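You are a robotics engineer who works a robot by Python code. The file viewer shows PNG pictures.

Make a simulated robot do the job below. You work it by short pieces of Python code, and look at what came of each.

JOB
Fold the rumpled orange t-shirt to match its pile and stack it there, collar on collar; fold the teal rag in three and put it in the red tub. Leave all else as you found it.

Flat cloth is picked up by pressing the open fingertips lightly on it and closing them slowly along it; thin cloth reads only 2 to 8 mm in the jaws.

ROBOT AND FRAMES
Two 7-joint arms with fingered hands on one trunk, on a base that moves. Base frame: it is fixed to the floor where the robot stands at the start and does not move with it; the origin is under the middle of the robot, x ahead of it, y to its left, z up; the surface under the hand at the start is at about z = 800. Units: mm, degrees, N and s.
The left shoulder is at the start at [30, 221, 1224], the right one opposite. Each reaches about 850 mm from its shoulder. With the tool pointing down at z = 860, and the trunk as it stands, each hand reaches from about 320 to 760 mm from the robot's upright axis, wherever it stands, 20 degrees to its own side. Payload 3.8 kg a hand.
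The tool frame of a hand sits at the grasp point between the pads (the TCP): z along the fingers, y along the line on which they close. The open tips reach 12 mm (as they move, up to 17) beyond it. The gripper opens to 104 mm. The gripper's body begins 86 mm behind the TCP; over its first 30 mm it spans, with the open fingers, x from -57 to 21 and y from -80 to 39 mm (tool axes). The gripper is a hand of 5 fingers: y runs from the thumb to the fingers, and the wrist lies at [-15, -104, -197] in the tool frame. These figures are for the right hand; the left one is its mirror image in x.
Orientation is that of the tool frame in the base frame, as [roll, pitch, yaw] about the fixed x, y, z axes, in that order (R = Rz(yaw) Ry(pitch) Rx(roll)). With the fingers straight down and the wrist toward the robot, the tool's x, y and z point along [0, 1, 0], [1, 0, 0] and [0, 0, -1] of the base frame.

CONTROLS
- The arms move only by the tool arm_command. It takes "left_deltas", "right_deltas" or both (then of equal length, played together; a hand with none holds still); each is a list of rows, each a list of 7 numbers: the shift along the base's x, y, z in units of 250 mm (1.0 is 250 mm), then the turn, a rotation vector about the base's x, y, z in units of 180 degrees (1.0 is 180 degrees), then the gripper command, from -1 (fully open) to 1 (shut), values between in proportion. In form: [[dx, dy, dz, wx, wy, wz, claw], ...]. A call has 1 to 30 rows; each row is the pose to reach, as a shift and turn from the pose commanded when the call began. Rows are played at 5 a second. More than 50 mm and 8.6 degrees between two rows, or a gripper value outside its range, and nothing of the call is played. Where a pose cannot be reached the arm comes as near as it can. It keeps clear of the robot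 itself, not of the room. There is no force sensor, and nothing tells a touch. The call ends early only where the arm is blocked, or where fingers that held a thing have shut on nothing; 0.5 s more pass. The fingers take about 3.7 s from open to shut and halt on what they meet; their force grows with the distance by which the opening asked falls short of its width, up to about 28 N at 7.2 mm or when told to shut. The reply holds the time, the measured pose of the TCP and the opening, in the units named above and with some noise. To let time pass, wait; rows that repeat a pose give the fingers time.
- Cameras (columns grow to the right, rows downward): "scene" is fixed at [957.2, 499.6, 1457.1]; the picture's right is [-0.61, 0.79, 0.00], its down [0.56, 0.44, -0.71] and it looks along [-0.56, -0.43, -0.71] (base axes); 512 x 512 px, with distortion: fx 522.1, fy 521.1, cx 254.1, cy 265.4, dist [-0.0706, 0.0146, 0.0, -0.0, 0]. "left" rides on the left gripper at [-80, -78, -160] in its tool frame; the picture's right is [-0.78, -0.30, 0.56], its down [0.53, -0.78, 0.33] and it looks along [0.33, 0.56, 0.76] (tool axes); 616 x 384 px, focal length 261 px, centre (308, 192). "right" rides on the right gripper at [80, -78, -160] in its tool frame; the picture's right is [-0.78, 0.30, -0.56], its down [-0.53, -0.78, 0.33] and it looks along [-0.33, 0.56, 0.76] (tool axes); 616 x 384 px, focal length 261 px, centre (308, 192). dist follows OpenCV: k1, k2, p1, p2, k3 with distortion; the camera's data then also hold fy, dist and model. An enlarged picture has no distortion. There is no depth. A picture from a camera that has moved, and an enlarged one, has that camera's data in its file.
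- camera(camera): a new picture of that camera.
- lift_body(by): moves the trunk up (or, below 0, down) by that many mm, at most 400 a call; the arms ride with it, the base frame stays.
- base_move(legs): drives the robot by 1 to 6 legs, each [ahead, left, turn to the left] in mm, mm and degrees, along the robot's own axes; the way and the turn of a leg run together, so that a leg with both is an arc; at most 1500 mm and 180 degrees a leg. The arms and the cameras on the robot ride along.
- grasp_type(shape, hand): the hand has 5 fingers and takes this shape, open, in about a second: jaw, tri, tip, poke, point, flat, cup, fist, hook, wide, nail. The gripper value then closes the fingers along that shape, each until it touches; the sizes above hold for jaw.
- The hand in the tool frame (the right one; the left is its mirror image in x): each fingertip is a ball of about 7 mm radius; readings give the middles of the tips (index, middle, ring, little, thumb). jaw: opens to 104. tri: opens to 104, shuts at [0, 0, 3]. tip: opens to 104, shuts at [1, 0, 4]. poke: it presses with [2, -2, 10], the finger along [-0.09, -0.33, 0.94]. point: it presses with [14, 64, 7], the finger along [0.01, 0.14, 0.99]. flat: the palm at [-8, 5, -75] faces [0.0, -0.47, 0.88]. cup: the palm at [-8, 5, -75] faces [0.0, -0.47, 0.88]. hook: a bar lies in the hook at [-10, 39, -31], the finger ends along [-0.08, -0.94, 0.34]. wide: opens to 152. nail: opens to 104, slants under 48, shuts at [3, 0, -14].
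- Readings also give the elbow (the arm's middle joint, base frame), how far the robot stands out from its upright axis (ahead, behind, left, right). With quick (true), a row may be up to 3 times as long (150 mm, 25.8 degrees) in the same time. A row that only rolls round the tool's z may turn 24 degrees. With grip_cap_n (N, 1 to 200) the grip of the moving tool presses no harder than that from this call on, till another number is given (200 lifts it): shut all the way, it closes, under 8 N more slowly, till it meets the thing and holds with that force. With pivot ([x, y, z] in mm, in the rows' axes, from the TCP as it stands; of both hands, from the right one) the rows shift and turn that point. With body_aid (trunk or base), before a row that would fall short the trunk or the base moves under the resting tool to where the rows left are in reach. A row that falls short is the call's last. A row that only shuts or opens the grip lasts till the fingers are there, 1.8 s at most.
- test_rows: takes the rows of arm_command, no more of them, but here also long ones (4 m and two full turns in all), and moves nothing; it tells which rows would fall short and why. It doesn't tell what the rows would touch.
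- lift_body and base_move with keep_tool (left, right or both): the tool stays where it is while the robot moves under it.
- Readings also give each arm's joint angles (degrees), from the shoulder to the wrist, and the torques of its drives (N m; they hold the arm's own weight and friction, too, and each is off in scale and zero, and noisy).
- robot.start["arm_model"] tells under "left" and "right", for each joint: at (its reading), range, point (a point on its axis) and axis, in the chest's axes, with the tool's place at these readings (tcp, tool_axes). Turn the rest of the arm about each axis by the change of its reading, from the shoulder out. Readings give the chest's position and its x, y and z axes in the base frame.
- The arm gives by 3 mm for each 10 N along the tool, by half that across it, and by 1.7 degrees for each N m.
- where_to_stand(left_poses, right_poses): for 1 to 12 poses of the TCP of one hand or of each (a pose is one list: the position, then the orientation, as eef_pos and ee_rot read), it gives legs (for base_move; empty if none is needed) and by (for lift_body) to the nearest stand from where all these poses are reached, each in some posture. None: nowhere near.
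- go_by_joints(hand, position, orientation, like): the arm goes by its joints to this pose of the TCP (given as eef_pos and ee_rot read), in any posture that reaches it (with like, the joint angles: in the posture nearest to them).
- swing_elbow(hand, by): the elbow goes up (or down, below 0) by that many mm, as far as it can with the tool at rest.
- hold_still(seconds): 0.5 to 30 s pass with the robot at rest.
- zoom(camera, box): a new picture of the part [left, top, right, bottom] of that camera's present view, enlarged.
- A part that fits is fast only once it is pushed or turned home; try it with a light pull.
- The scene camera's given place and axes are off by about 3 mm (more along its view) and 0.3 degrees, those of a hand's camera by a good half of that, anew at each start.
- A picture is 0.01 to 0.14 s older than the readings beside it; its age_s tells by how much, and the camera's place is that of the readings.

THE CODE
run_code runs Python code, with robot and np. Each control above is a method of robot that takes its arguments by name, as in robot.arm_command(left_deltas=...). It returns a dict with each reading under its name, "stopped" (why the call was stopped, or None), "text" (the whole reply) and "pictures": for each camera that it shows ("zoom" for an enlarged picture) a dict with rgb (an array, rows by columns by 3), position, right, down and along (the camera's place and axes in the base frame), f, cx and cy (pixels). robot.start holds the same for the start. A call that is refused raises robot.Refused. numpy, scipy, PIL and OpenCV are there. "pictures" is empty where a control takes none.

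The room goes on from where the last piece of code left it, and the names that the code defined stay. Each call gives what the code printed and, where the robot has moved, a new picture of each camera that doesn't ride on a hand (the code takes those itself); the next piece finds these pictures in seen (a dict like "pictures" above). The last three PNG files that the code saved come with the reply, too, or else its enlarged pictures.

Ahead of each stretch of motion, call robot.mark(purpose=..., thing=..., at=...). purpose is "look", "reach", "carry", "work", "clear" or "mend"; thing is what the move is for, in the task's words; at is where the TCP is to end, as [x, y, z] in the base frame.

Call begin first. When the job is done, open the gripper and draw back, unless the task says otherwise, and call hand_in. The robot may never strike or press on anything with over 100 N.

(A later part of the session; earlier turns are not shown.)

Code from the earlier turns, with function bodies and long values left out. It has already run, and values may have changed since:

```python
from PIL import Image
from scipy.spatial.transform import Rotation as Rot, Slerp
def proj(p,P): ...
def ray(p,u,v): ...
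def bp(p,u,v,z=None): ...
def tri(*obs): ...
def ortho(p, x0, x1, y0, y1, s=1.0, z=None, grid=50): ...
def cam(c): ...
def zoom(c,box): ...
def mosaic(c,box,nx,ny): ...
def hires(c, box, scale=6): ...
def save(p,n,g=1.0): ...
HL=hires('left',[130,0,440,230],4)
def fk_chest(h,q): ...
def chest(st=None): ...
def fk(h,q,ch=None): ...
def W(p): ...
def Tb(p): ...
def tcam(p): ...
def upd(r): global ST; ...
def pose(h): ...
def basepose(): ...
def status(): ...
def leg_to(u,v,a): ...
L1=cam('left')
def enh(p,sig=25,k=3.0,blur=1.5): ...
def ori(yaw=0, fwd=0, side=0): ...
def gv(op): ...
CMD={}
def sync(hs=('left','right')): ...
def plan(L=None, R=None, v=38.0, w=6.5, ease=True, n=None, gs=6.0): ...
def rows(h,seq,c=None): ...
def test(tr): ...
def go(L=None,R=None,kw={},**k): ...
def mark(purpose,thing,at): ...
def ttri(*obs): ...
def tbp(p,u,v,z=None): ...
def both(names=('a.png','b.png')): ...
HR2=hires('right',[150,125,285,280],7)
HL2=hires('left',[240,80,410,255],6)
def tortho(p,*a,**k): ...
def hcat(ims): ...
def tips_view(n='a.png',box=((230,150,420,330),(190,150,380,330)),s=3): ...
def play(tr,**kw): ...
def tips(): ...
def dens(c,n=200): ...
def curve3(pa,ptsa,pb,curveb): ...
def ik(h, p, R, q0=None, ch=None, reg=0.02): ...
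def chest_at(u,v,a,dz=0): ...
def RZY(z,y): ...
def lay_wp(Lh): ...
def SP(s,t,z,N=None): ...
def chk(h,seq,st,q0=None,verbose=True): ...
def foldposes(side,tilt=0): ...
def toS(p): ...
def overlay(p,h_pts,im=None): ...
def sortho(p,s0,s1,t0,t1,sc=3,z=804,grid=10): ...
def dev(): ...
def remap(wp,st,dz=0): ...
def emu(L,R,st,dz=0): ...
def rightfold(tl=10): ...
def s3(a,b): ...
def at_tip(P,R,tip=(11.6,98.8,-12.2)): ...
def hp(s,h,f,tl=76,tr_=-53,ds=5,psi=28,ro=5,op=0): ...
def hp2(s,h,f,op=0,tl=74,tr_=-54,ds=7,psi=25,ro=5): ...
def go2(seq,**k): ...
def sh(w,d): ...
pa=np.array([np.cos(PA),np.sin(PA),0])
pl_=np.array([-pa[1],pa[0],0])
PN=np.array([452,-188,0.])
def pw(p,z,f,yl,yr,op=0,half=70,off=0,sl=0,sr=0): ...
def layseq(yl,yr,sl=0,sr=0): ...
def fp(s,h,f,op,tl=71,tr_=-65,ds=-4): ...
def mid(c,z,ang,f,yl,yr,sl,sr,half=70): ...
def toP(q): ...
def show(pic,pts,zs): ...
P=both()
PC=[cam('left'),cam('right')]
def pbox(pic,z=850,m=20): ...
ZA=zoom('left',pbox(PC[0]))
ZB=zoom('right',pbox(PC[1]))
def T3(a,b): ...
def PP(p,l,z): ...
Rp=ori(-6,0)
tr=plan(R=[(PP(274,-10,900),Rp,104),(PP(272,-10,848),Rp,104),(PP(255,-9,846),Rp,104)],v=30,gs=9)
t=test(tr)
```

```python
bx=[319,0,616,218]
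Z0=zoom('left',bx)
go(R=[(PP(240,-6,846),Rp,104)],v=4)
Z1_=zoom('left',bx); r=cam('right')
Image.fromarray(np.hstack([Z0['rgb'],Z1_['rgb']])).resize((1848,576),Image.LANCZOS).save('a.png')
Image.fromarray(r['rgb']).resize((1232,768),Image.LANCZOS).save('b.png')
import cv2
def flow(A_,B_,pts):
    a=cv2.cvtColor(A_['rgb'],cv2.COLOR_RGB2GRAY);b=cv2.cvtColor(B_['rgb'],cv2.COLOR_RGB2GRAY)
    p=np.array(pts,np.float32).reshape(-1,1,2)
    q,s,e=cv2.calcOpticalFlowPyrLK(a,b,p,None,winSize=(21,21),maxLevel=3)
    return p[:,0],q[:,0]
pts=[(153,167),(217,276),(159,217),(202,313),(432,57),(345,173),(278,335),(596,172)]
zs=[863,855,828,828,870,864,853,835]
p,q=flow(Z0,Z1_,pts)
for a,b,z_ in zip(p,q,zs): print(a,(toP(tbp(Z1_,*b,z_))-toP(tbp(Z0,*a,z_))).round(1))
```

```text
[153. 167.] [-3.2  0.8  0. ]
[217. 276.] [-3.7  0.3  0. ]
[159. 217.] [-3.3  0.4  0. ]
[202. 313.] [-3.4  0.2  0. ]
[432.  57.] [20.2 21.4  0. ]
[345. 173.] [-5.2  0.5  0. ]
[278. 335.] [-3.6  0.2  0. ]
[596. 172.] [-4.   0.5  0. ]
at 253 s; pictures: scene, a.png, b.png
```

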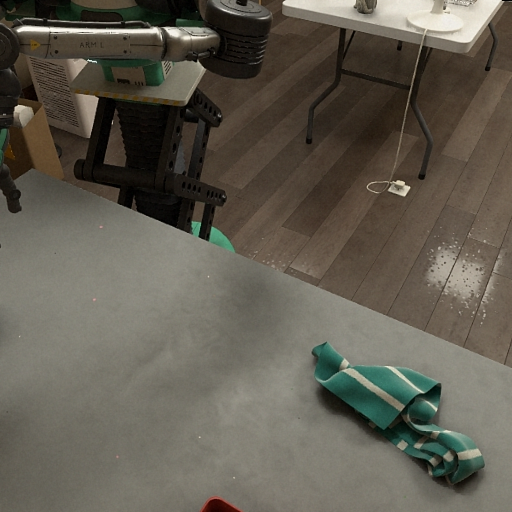

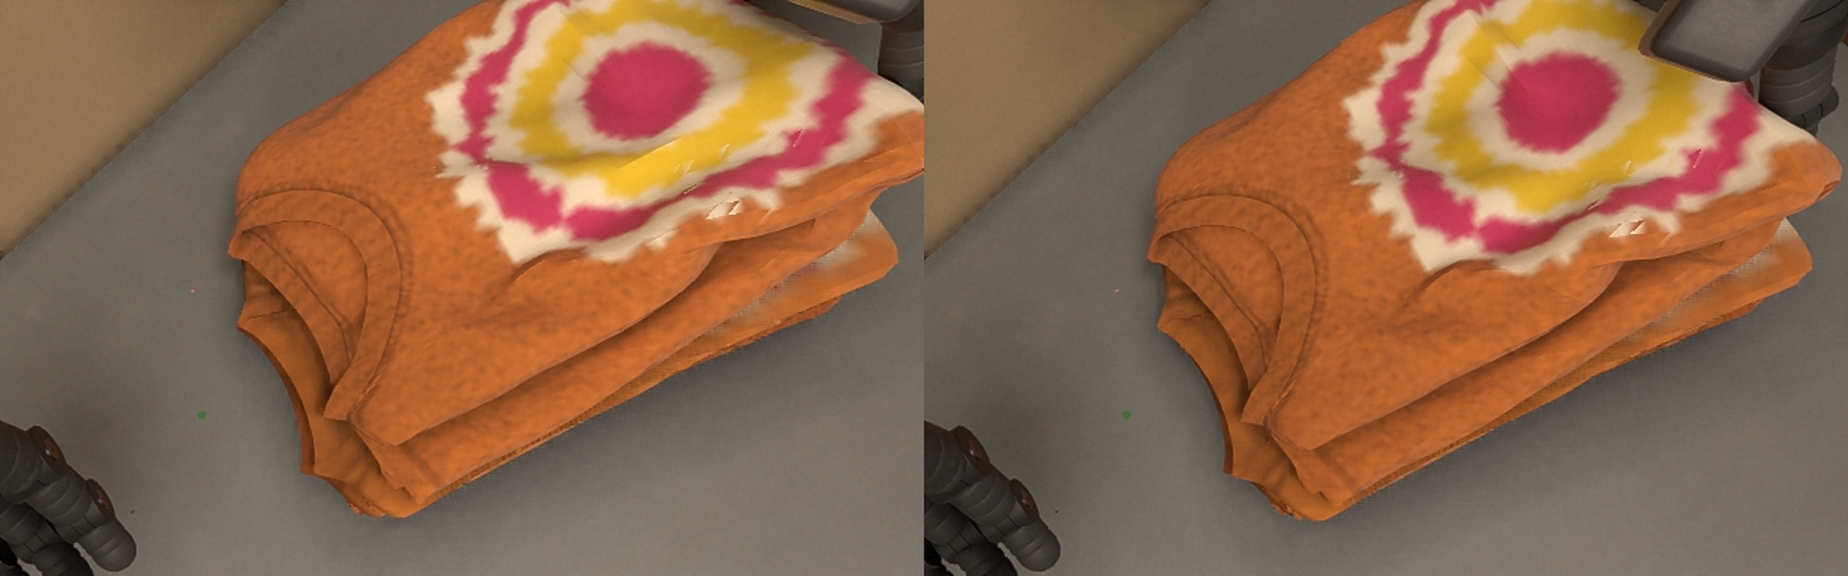

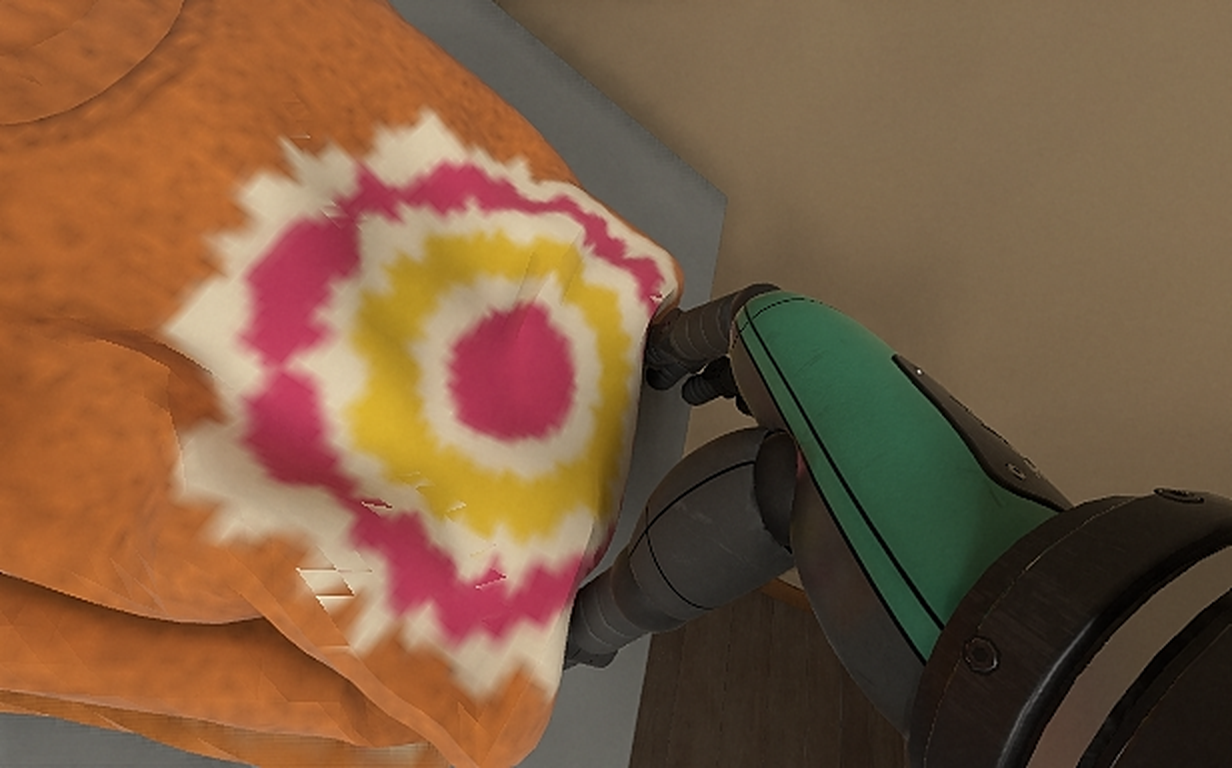

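```python
print('white speck now',PP(-31.3,111.8,800),'green',PP(-59.6,-17.7,800))
ims=[]
for k in ['HR2','PR2','PL2','HL2']:
    try: ims.append(np.array(tortho(globals()[k],310,590,-450,-110,1.35,z=828,grid=20)))
    except Exception as e: print(k,e)
Image.fromarray(np.hstack(ims)).save('a.png')
ims=[np.array(tortho(p,310,590,-450,-110,1.35,z=803,grid=20)) for p in (HR2,HL2,ZA,ZB)]
Image.fromarray(np.hstack(ims)).save('b.png'); print('ok')
```

```text
white speck now [ 343.3534075  -147.07509391  800.        ] green [ 474.82712842 -130.16945264  800.        ]
ok
at 253 s; pictures: a.png, b.png
```

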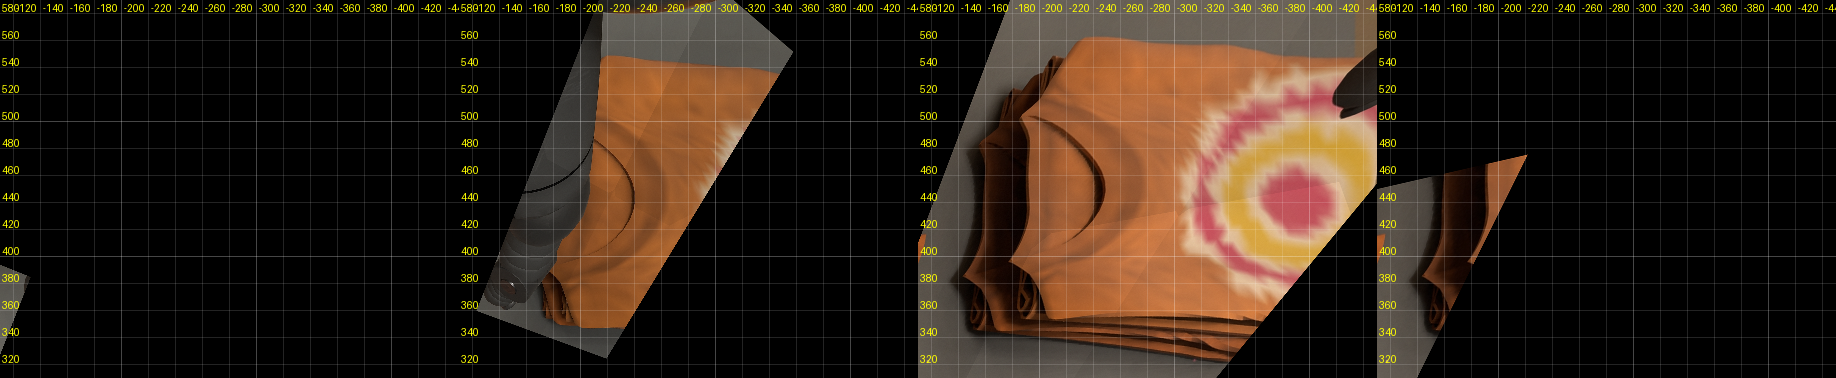

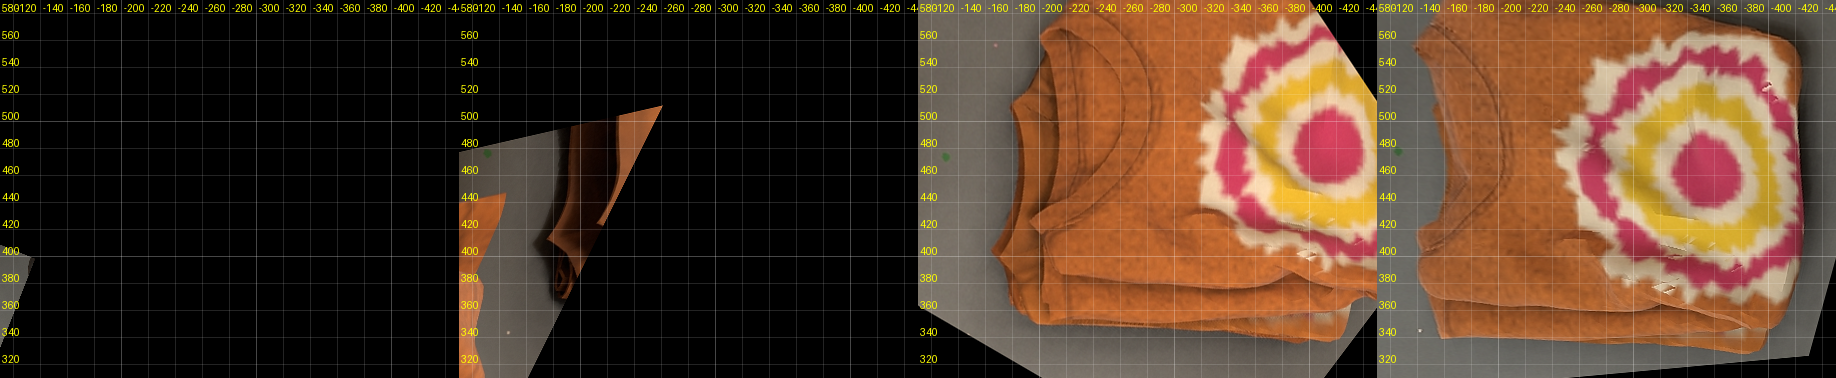

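```python
go(R=[(PP(238,-5,857),Rp,104),(PP(229,-3,860),Rp,104)],v=4)
Z2_=zoom('left',bx); r=cam('right')
Image.fromarray(np.hstack([Z1_['rgb'],Z2_['rgb']])).resize((1848,576),Image.LANCZOS).save('a.png')
Image.fromarray(r['rgb']).resize((1232,768),Image.LANCZOS).save('b.png')
pts=[(153,167),(217,276),(159,217),(202,313),(345,173),(278,335),(596,172),(134,276)]
zs=[863,855,828,828,864,853,835,803]
p,q=flow(Z0,Z2_,pts)
for a,b,z_ in zip(p,q,zs): print(a,(toP(tbp(Z2_,*b,z_))-toP(tbp(Z0,*a,z_))).round(1))
```

```text
[153. 167.] [-3.4  0.7  0. ]
[217. 276.] [-3.7  0.1  0. ]
[159. 217.] [-3.4  0.8  0. ]
[202. 313.] [-2.2 -2.5  0. ]
[345. 173.] [-6.2  0.8  0. ]
[278. 335.] [-3.8  0.3  0. ]
[596. 172.] [-3.7  0.7  0. ]
[134. 276.] [ -34.7 -721.9    0. ]
at 256 s; pictures: scene, a.png, b.png
```

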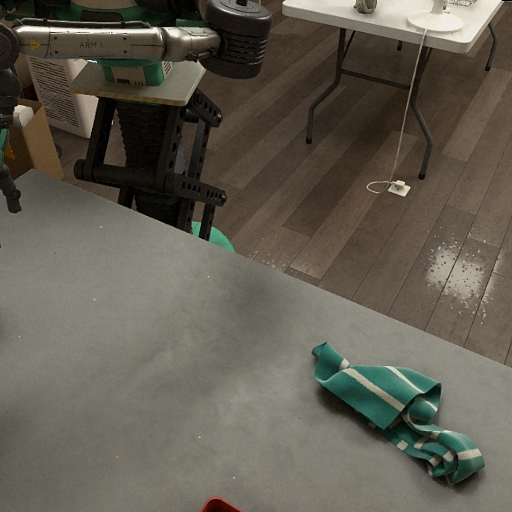

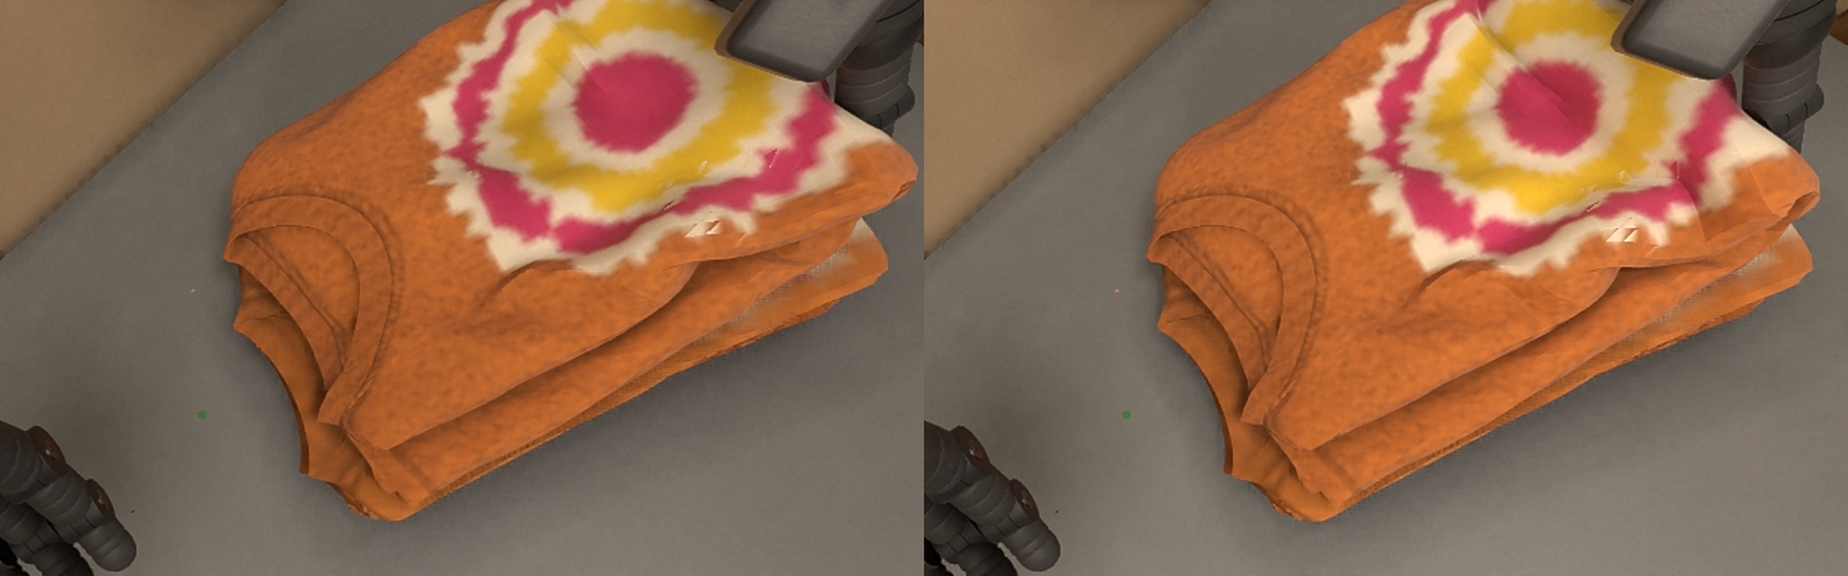

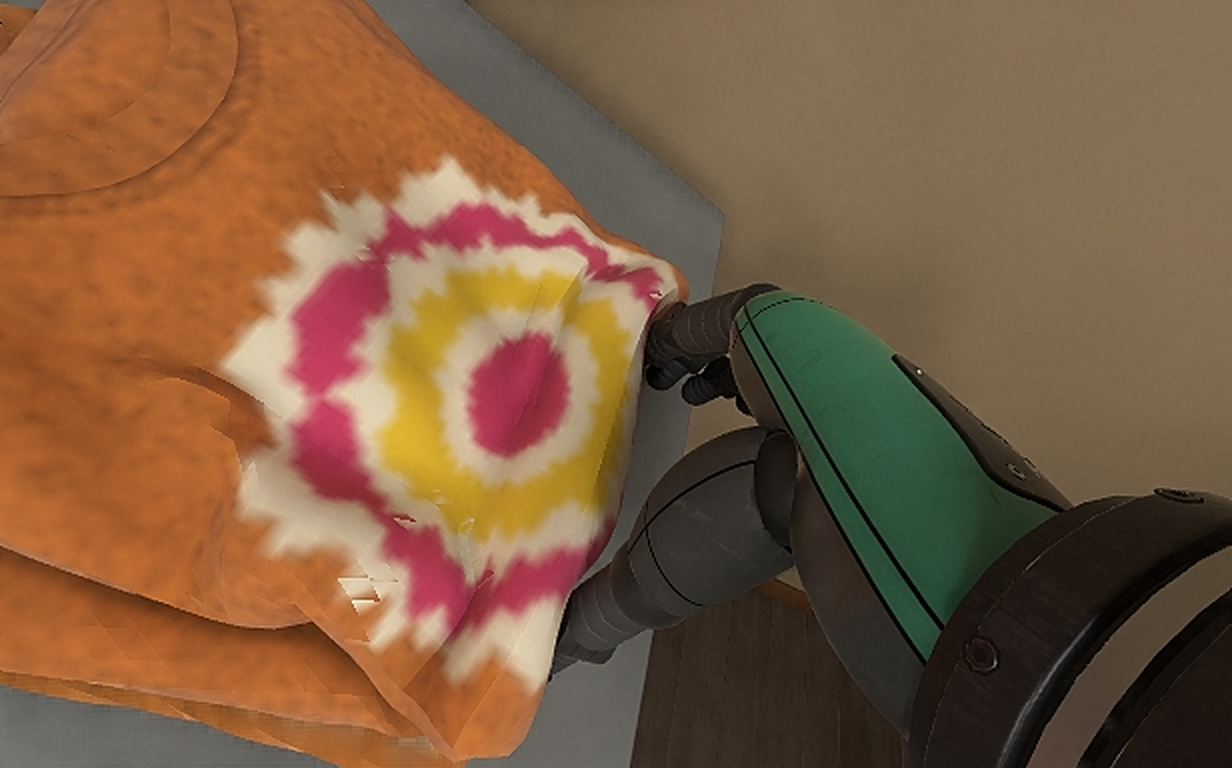

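```python
mark('clear','orange t-shirt on its pile',[330,-400,1020])
tr=plan(R=[(PP(246,-6,852),Rp,104),(PP(275,-6,856),Rp,104),(PP(275,0,930),Rp,80),([400,-420,1030],ori(25,-8),46)],v=24,gs=9); t=test(tr); print(t)
if t.startswith('every'): play(tr)
status()
r=cam('right')
ZA=zoom('left',bx); ZB=zoom('right',pbox(r))
Image.fromarray(np.hstack([Z0['rgb'],ZA['rgb']])).resize((1848,576),Image.LANCZOS).save('a.png')
Image.fromarray(ZB['rgb']).resize((1232,768),Image.LANCZOS).save('b.png')
```

```text
every row is in reach
left [ 309.9 -120.2 1029.5] [-170.     0.3   90. ] open 45.4 q [98.9, 28.7, -77.1, 73.1, 74.8, -79.2, 27.7] elbow [ -55.   20. 1168.]
right [ 399.7 -420.3 1030.6] [-171.9    0.   115.2] open 41.7 q [81.8, 36.4, -49.9, 78.1, 58.4, -89.2, 20.8] elbow [ 118. -672. 1106.]
base [-261.4 -390.6   16.1] chest [-259. -389. 1160.] [0.91, 0.3928, -0.1323] t 259.8 stopped None
at 260 s; pictures: scene, a.png, b.png
```

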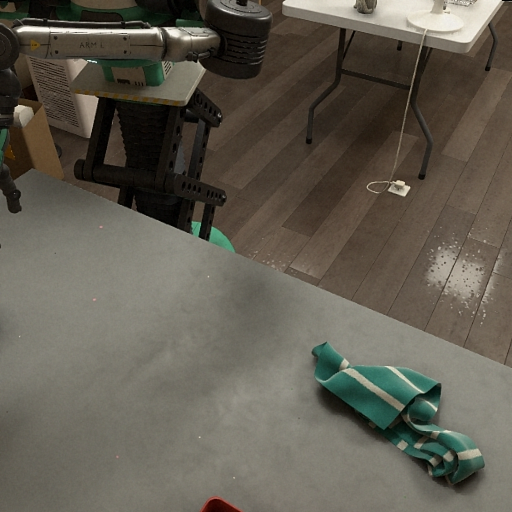

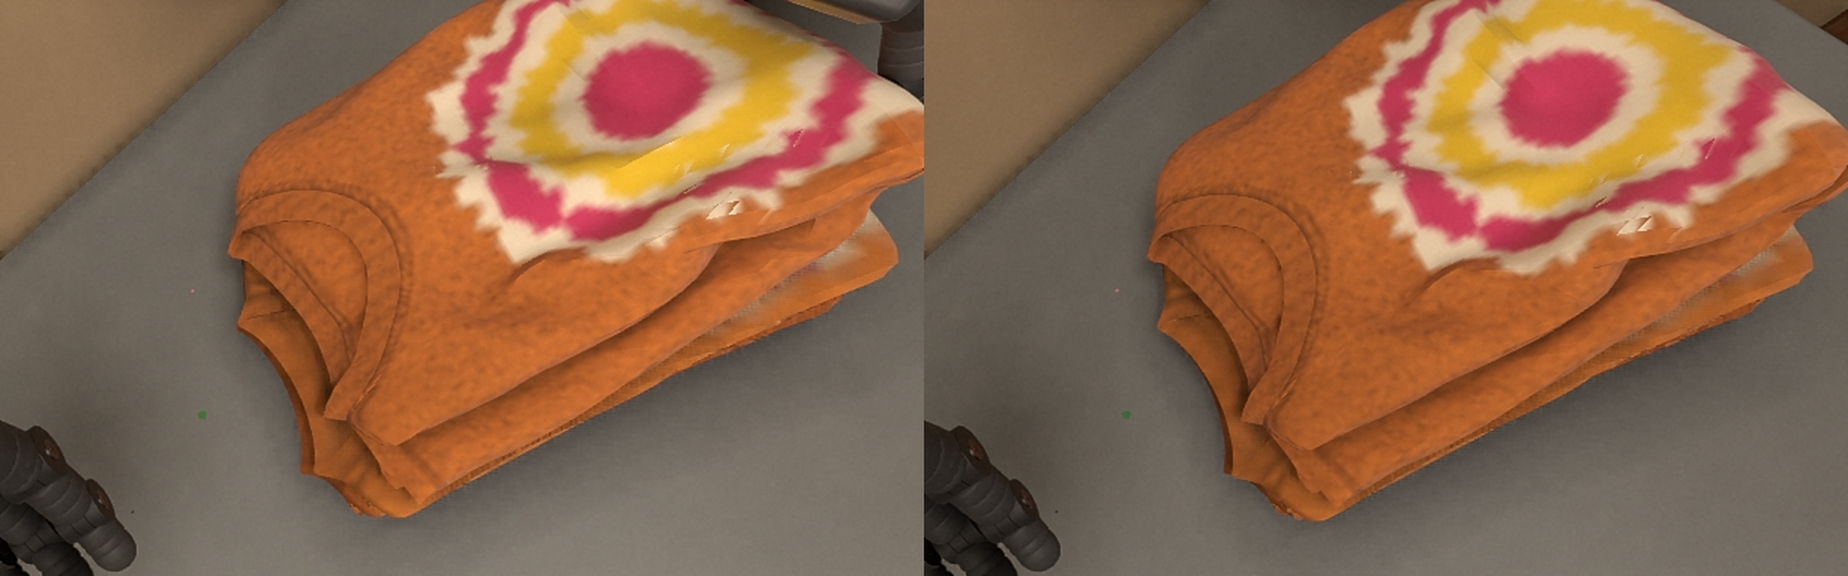

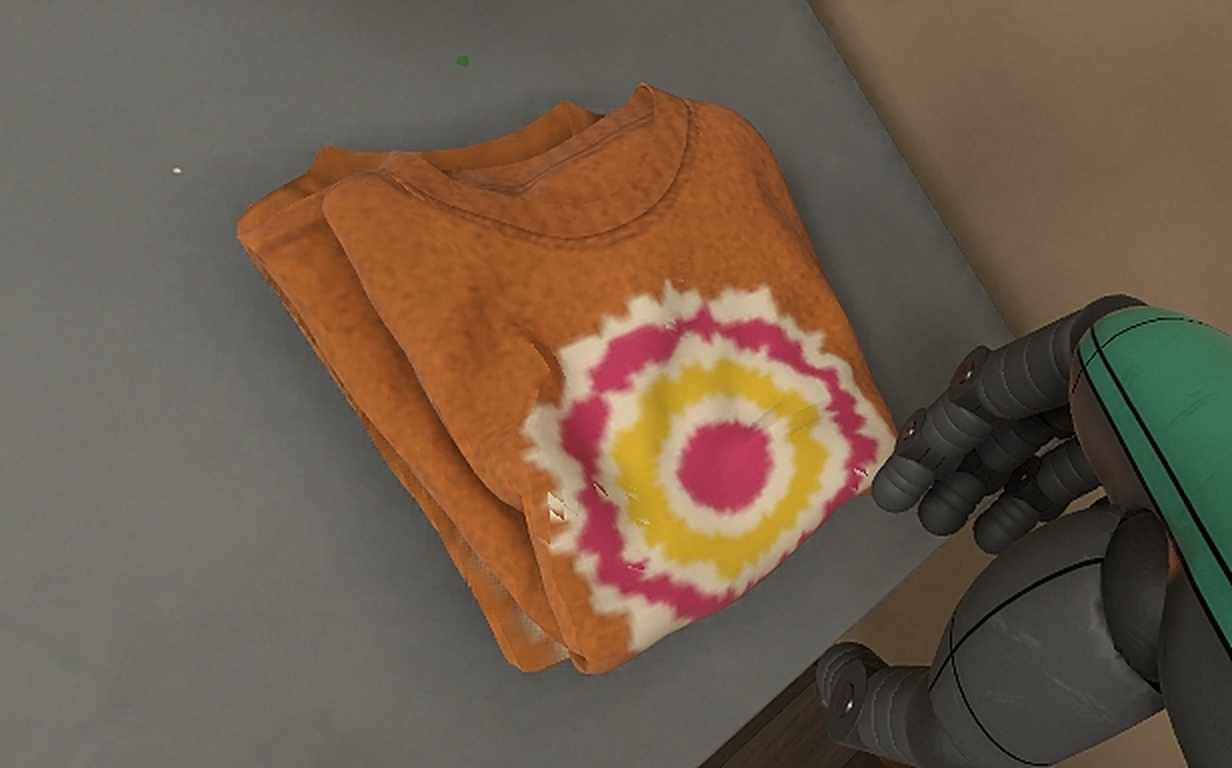

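```python
k=1232/924
def A_(x,y): return ((x-924)*k,y*k)
for n,a,b in [('top far neck',A_(1148,257),(643,83)),('top near neck',A_(1242,421),(393,151)),('pile far neck',A_(1157,328),(566,100)),('pile near neck',A_(1225,472),(326,145)),('hem corner',A_(1335,508),(238,238)),('print c',A_(1562,98),(726,466)),('pile fold near corner',A_(1811,266),(515,665)),('green',A_(1126,414),(462,61))]:
    r=ttri((ZA,a[0]/2,a[1]/2),(ZB,b[0]/2,b[1]/2)); print(n,r[0].round(),toP(r[0]).round(),r[1])
z=zoom('scene',[295,325,495,500]); RG0=z
Image.fromarray(z['rgb']).resize((1024,1024),Image.LANCZOS).save('a.png')
HRG=hires('scene',[300,330,492,495],6)
save(HRG,'b.png'); print(HRG['rgb'].shape)
```

```text
top far neck [ 524. -196.  858.] [  2. -72. 858.] [3.3 3.3]
top near neck [ 408. -189.  850.] [  5.  44. 850.] [2.8 2.8]
pile far neck [ 500. -177.  827.] [-15. -47. 827.] [2.6 2.6]
pile near neck [ 394. -167.  829.] [-16.  59. 829.] [0.5 0.5]
hem corner [ 344. -202.  849.] [ 24. 107. 849.] [1.9 1.9]
print c [ 445. -375.  867.] [187.  -9. 867.] [1.8 1.8]
pile fold near corner [ 332. -395.  845.] [216. 101. 845.] [1.4 1.4]
green [ 476. -130.  802.] [-60. -19. 802.] [2.2 2.2]
(990, 1152, 3)
at 260 s; pictures: a.png, b.png
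```

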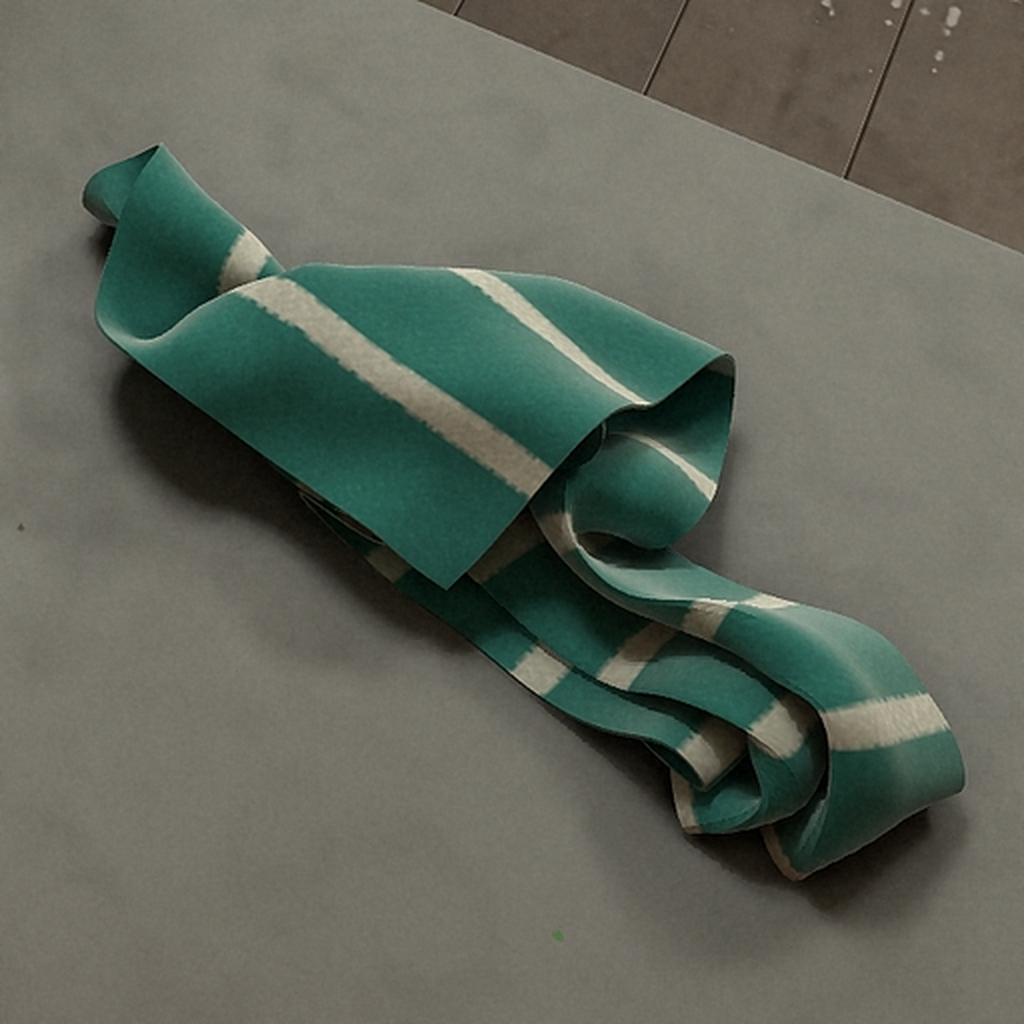

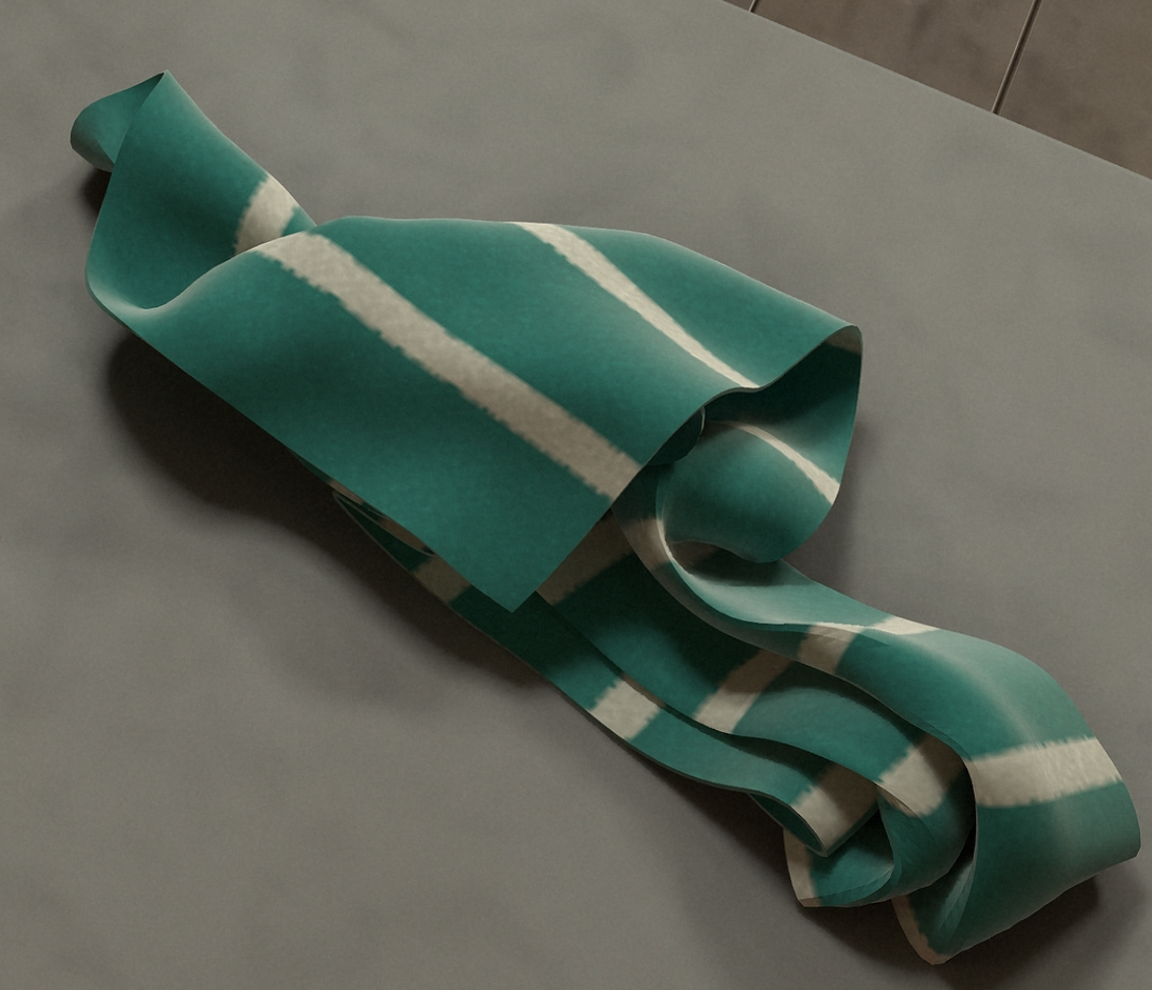

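```python
for k in ['HL','L0','L1','R0','HR','HR1','HL5']:
    p=globals()[k]; q=proj(p,W([150,400,830])); print(k,p['rgb'].shape,np.round(q),Tb(p['position']).round(),round(p['f']))
save(HL,'a.png')
p=L1; Image.fromarray(p['rgb'][130:310,290:540]).resize((1250,900),Image.LANCZOS).save('b.png')
tortho(HRG,20,300,230,600,3,z=830,grid=20).save('c.png')
```

```text
HL (920, 1240, 3) [837. 679.] [ -93.  352. 1147.] 1045
L0 (384, 616, 3) [339. 170.] [ -93.  352. 1147.] 261
L1 (384, 616, 3) [399. 224.] [  35.  359. 1146.] 261
R0 (384, 616, 3) [-88.  -7.] [ -75.   95. 1190.] 261
HR (880, 1120, 3) [-2307.  -540.] [ -75.   95. 1190.] 2090
HR1 (945, 1120, 3) [-2605.  -373.] [  86.  106. 1190.] 1829
HL5 (960, 1040, 3) [ 862. 2060.] [ 139.  226. 1082.] 653
at 260 s; pictures: a.png, b.png, c.png
```

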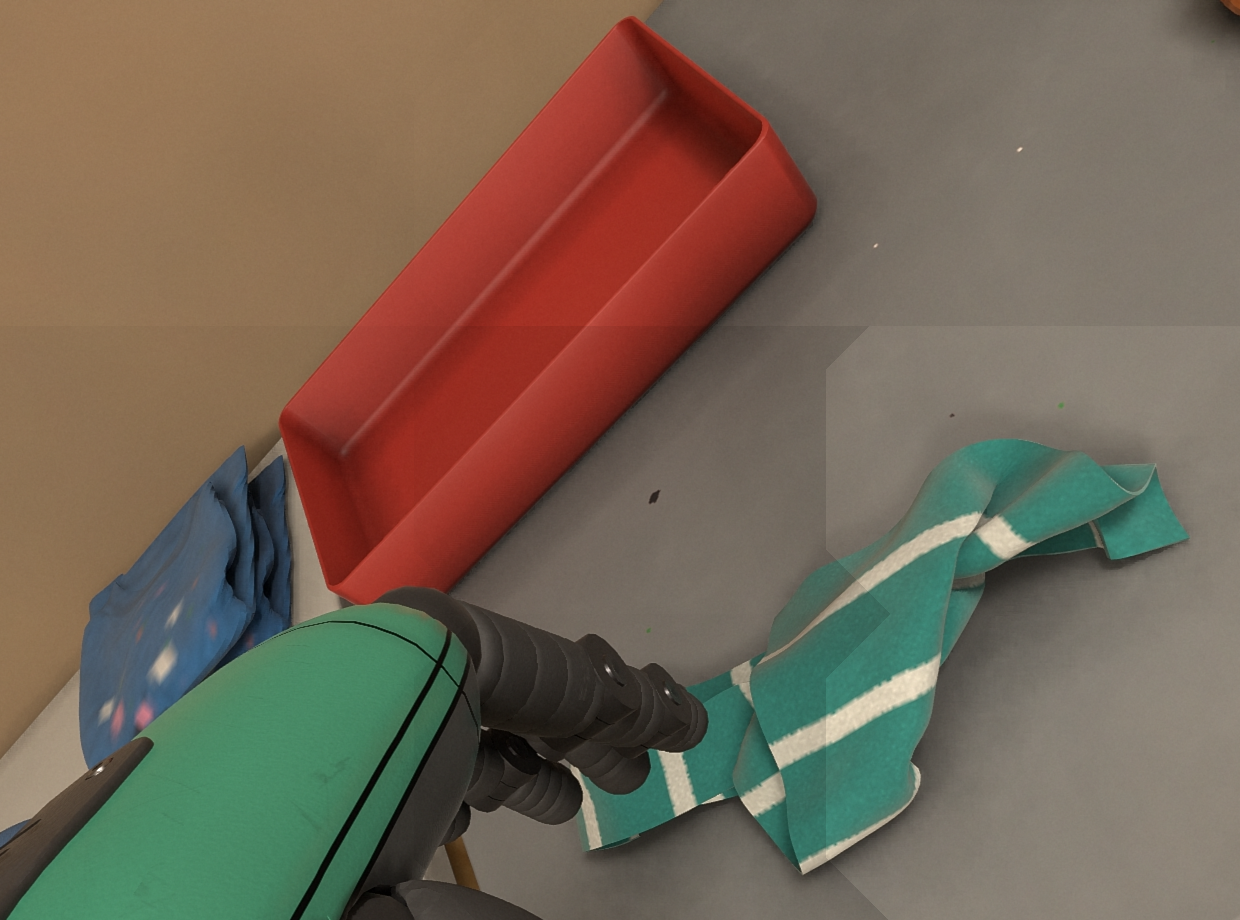

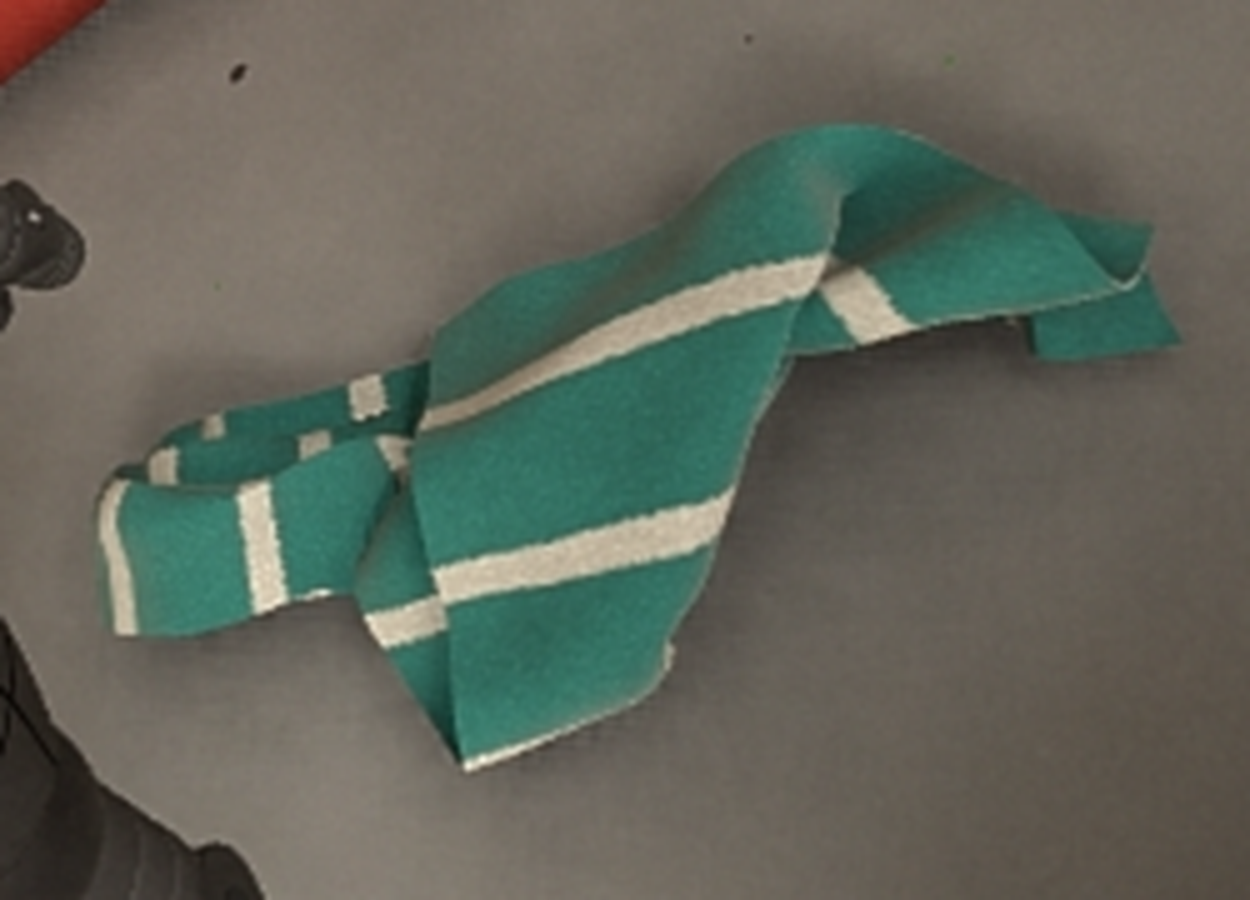

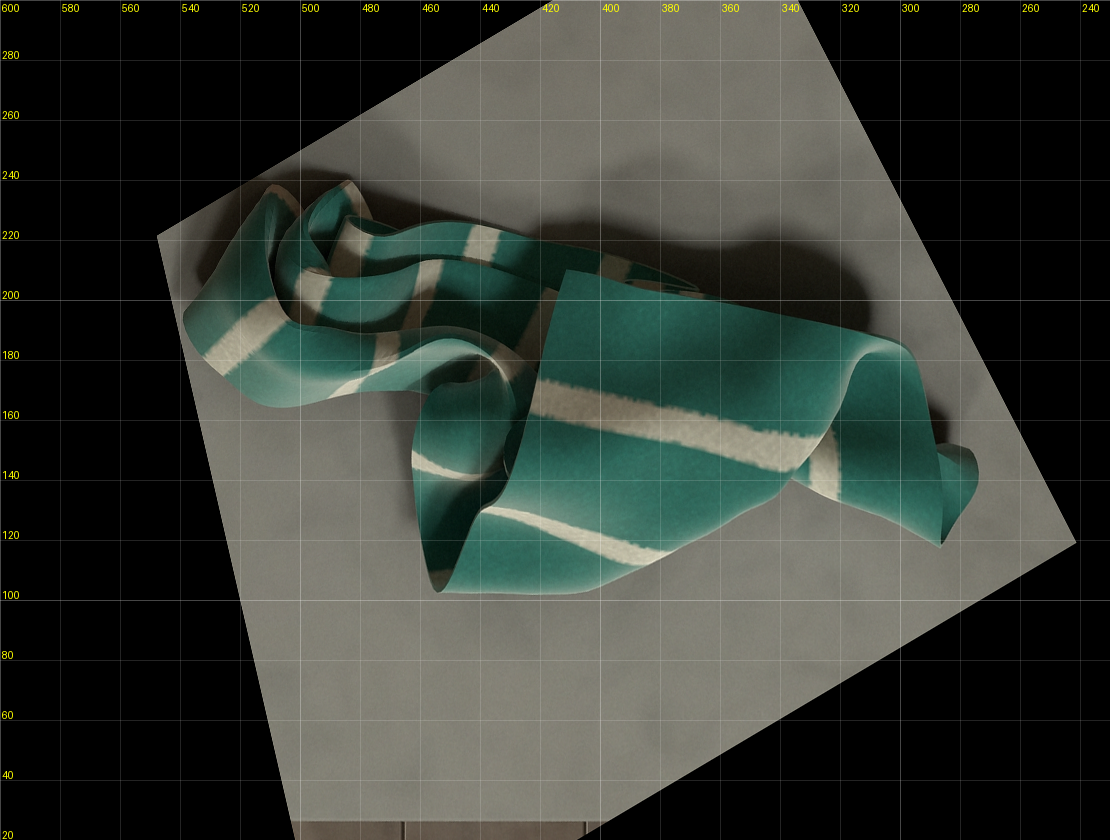

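```python
def l1(x,y): return (L1,290+x/5-0.4,130+y/5-0.4)
for n,a in [('A',[(HRG,513,610),l1(435,332),(HL,775,620)]),('B',[l1(1180,343),(HL,1189,539)]),('curl top',[(HRG,165,72),l1(1128,289),(HL,1141,491)]),('curl far',[(HRG,72,135),l1(1153,224),(HL,1157,464)]),('B stripe',[l1(1040,358),(HL,1111,559)]),('near fold',[(HRG,858,328),l1(466,770),(HL,802,873)]),('s1 end',[(HRG,628,482),l1(422,420)]),('s2 end',[(HRG,748,387),l1(440,585),(HL,776,756)]),('hump',[(HRG,88,290),l1(860,125),(HL,1010,440)])]:
    print(n,ttri(*a))
print(Tb([0,0,0]))
# tub
def l1f(x,y): return (L1,x,y)
for n,a in [('rim near right',[(HL,768,122),l1f(388,32)]),('rim far right',[(HL,629,17),l1f(348,1)]),('rim far left',[(HL,279,415),l1f(227,100)]),('rim near left',[(HL,328,592),l1f(246,158)])]:
    print(n,ttri(*a),tbp(*a[0],878).round())
print('foot near right',tbp(HL,816,210,802).round(), 'floor far right',tbp(HL,668,92,805).round(),'floor far left',tbp(HL,342,456,805).round())
p=HL; Image.fromarray(p['rgb'][410:600,940:1220]).resize((1400,950),Image.LANCZOS).save('a.png')
save(tcam(HRG) if False else HRG,'b.png',1.0) if False else None
Image.fromarray((255*(HRG['rgb'][30:380,30:400]/255.)**0.6).astype(np.uint8)).resize((1110,1050),Image.LANCZOS).save('b.png')
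```

```text
A (array([203.6, 409.5, 819.2]), array([1.4, 0.7, 0.7]))
B (array([118.3, 274.9, 800.8]), array([0.1, 0.1]))
curl top (array([122.6, 284.3, 836.4]), array([3.6, 0.9, 3. ]))
curl far (array([138.4, 269. , 818.7]), array([3.2, 1.6, 1.8]))
B stripe (array([126.2, 298.9, 810.5]), array([0., 0.]))
near fold (array([ 97.9, 453.5, 822.5]), array([1.4, 1.2, 0.4]))
s1 end (array([174.1, 420.8, 839.3]), array([1.5, 1.5]))
s2 end (array([135.9, 435.7, 836.5]), array([1.9, 0.9, 1. ]))
hump (array([184.7, 297.3, 829.8]), array([0.6, 2.2, 2.2]))
[-438.50884594   55.44359326    0.        ]
rim near right (array([410.4, 268.4, 857.9]), array([1., 1.])) [375. 275. 878.]
rim far right (array([431.1, 293. , 927.5]), array([2., 2.])) [551. 277. 878.]
rim far left (array([614.2, 602.3, 853.2]), array([0.3, 0.3])) [555. 582. 878.]
rim near left (array([391.9, 585.5, 863.8]), array([7., 7.])) [372. 582. 878.]
foot near right [414. 272. 802.] floor far right [612. 277. 805.] floor far left [609. 600. 805.]
at 260 s; pictures: a.png, b.png
```

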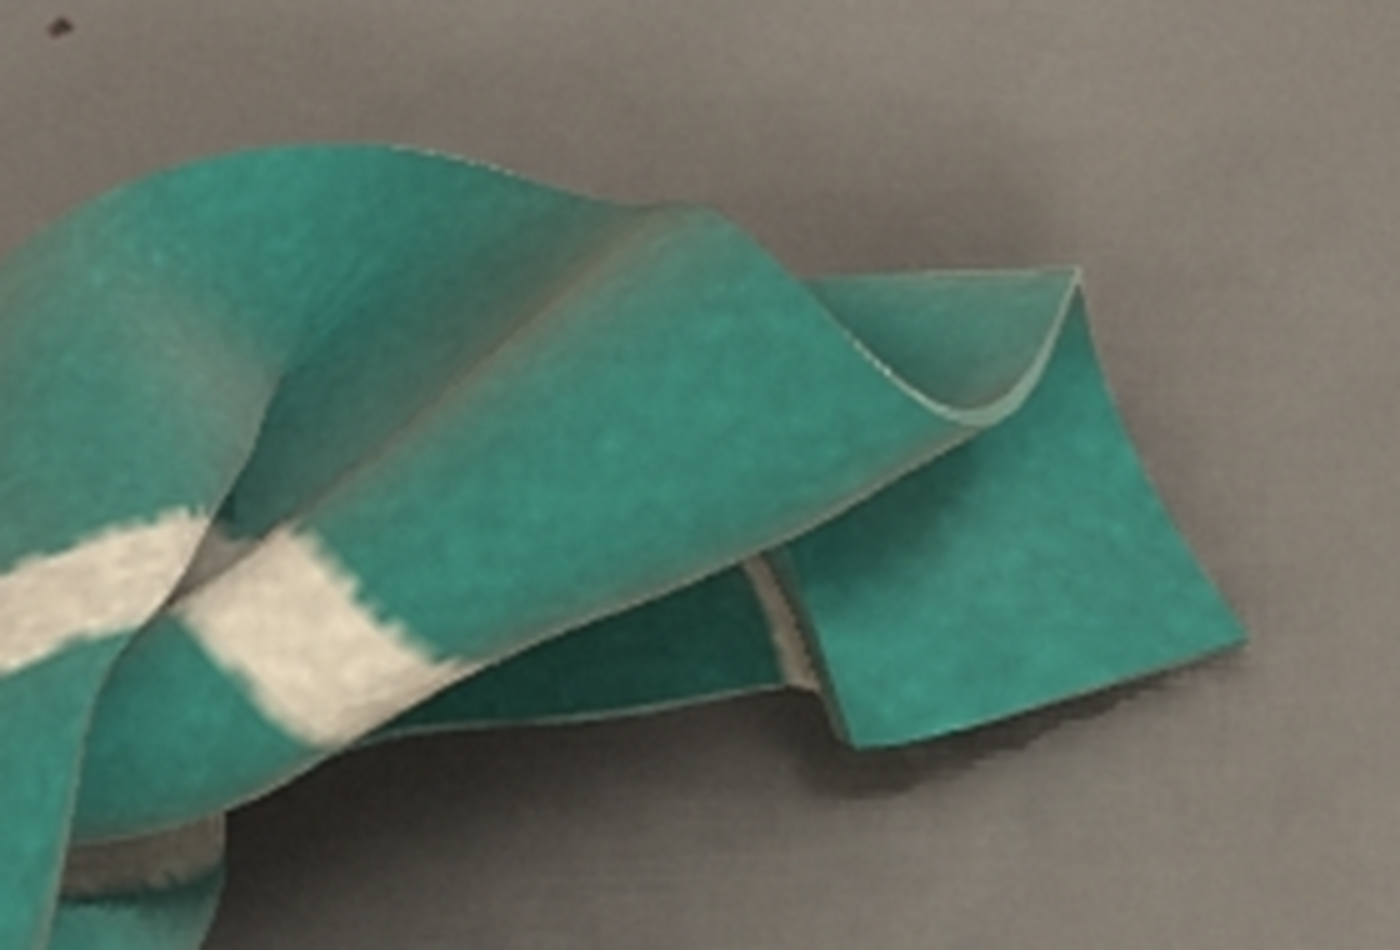

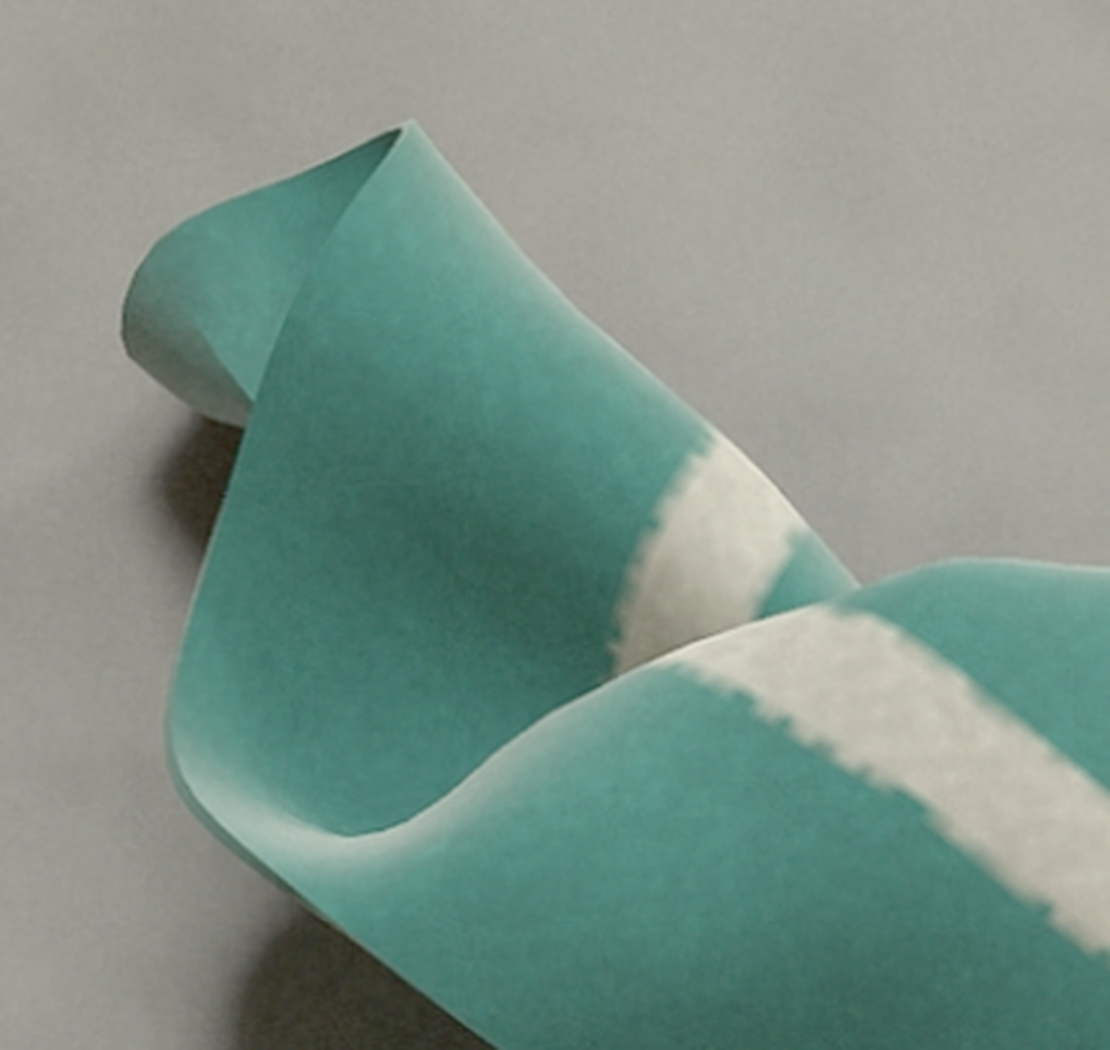

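```python
st=(-300,70,0)
print(Tb([957.2,499.6,1457.1]))
def tryw(name,L=None,R=None,st=st,dz=0):
    print(name,'->',emu(L,R,st,dz)[:420])
b=basepose()
def cur(h,st=st):
    Rz=Rot.from_euler('z',st[2]-b[2],degrees=True).as_matrix(); p,R,g=CMD[h]
    return (np.array([st[0],st[1],0])+Rz@(p-[b[0],b[1],0]),Rz@R,g)
print(cur('left')[0],cur('right')[0])
for f in (-20,-30,-40):
    tryw('pick %d'%f,L=[([215,385,900],ori(-10,f),40),([200,385,825],ori(-10,f),40),([200,330,1000],ori(-10,0),0),([190,250,1230],ori(-10,40),0)])
tryw('inair',R=[([200,50,1000],ori(30,20,30),40),([200,200,990],ori(10,20,55),40),([200,0,1230],ori(10,40,10),0)])
tryw('lay',L=[([400,185,1330],ori(-10,55),0),([450,185,1300],ori(-10,55),0),([130,185,980],ori(-10,30),0),([290,185,830],ori(-10,-20),0),([450,185,812],ori(-10,-2),30),([130,185,830],ori(-10,10),0)],
 R=[([400,-45,1330],ori(10,55),0),([450,-45,1300],ori(10,55),0),([130,-45,980],ori(10,30),0),([290,-45,830],ori(10,-20),0),([450,-45,812],ori(10,-2),30),([130,-45,830],ori(10,10),0)])
```

```text
[ 573.79949462  431.02823571 1457.1       ]
[ 323.98207851  171.60669123 1030.        ] [ 327.29087745 -141.58502618 1030.        ]
pick -20 -> every row is in reach
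pick -30 -> every row is in reach
pick -40 -> every row is in reach
inair -> every row is in reach
lay -> left hand would fall short: row 14, 15, 16, 17, 24 (row 14: joint 4 at its end (1 is at the shoulder); short by 4.0 mm and 0.0 degrees; another posture of the arm reaches the last pose; with body_aid the robot looks for a place from which the rows are in reach)
right hand would fall short: row 14, 15, 16, 17, 24 (row 14: joint 4 at its end (1 is at the shoulder); short by 5.0 mm and 0.0 degrees; another posture of th
at 260 s; pictures: scene
```

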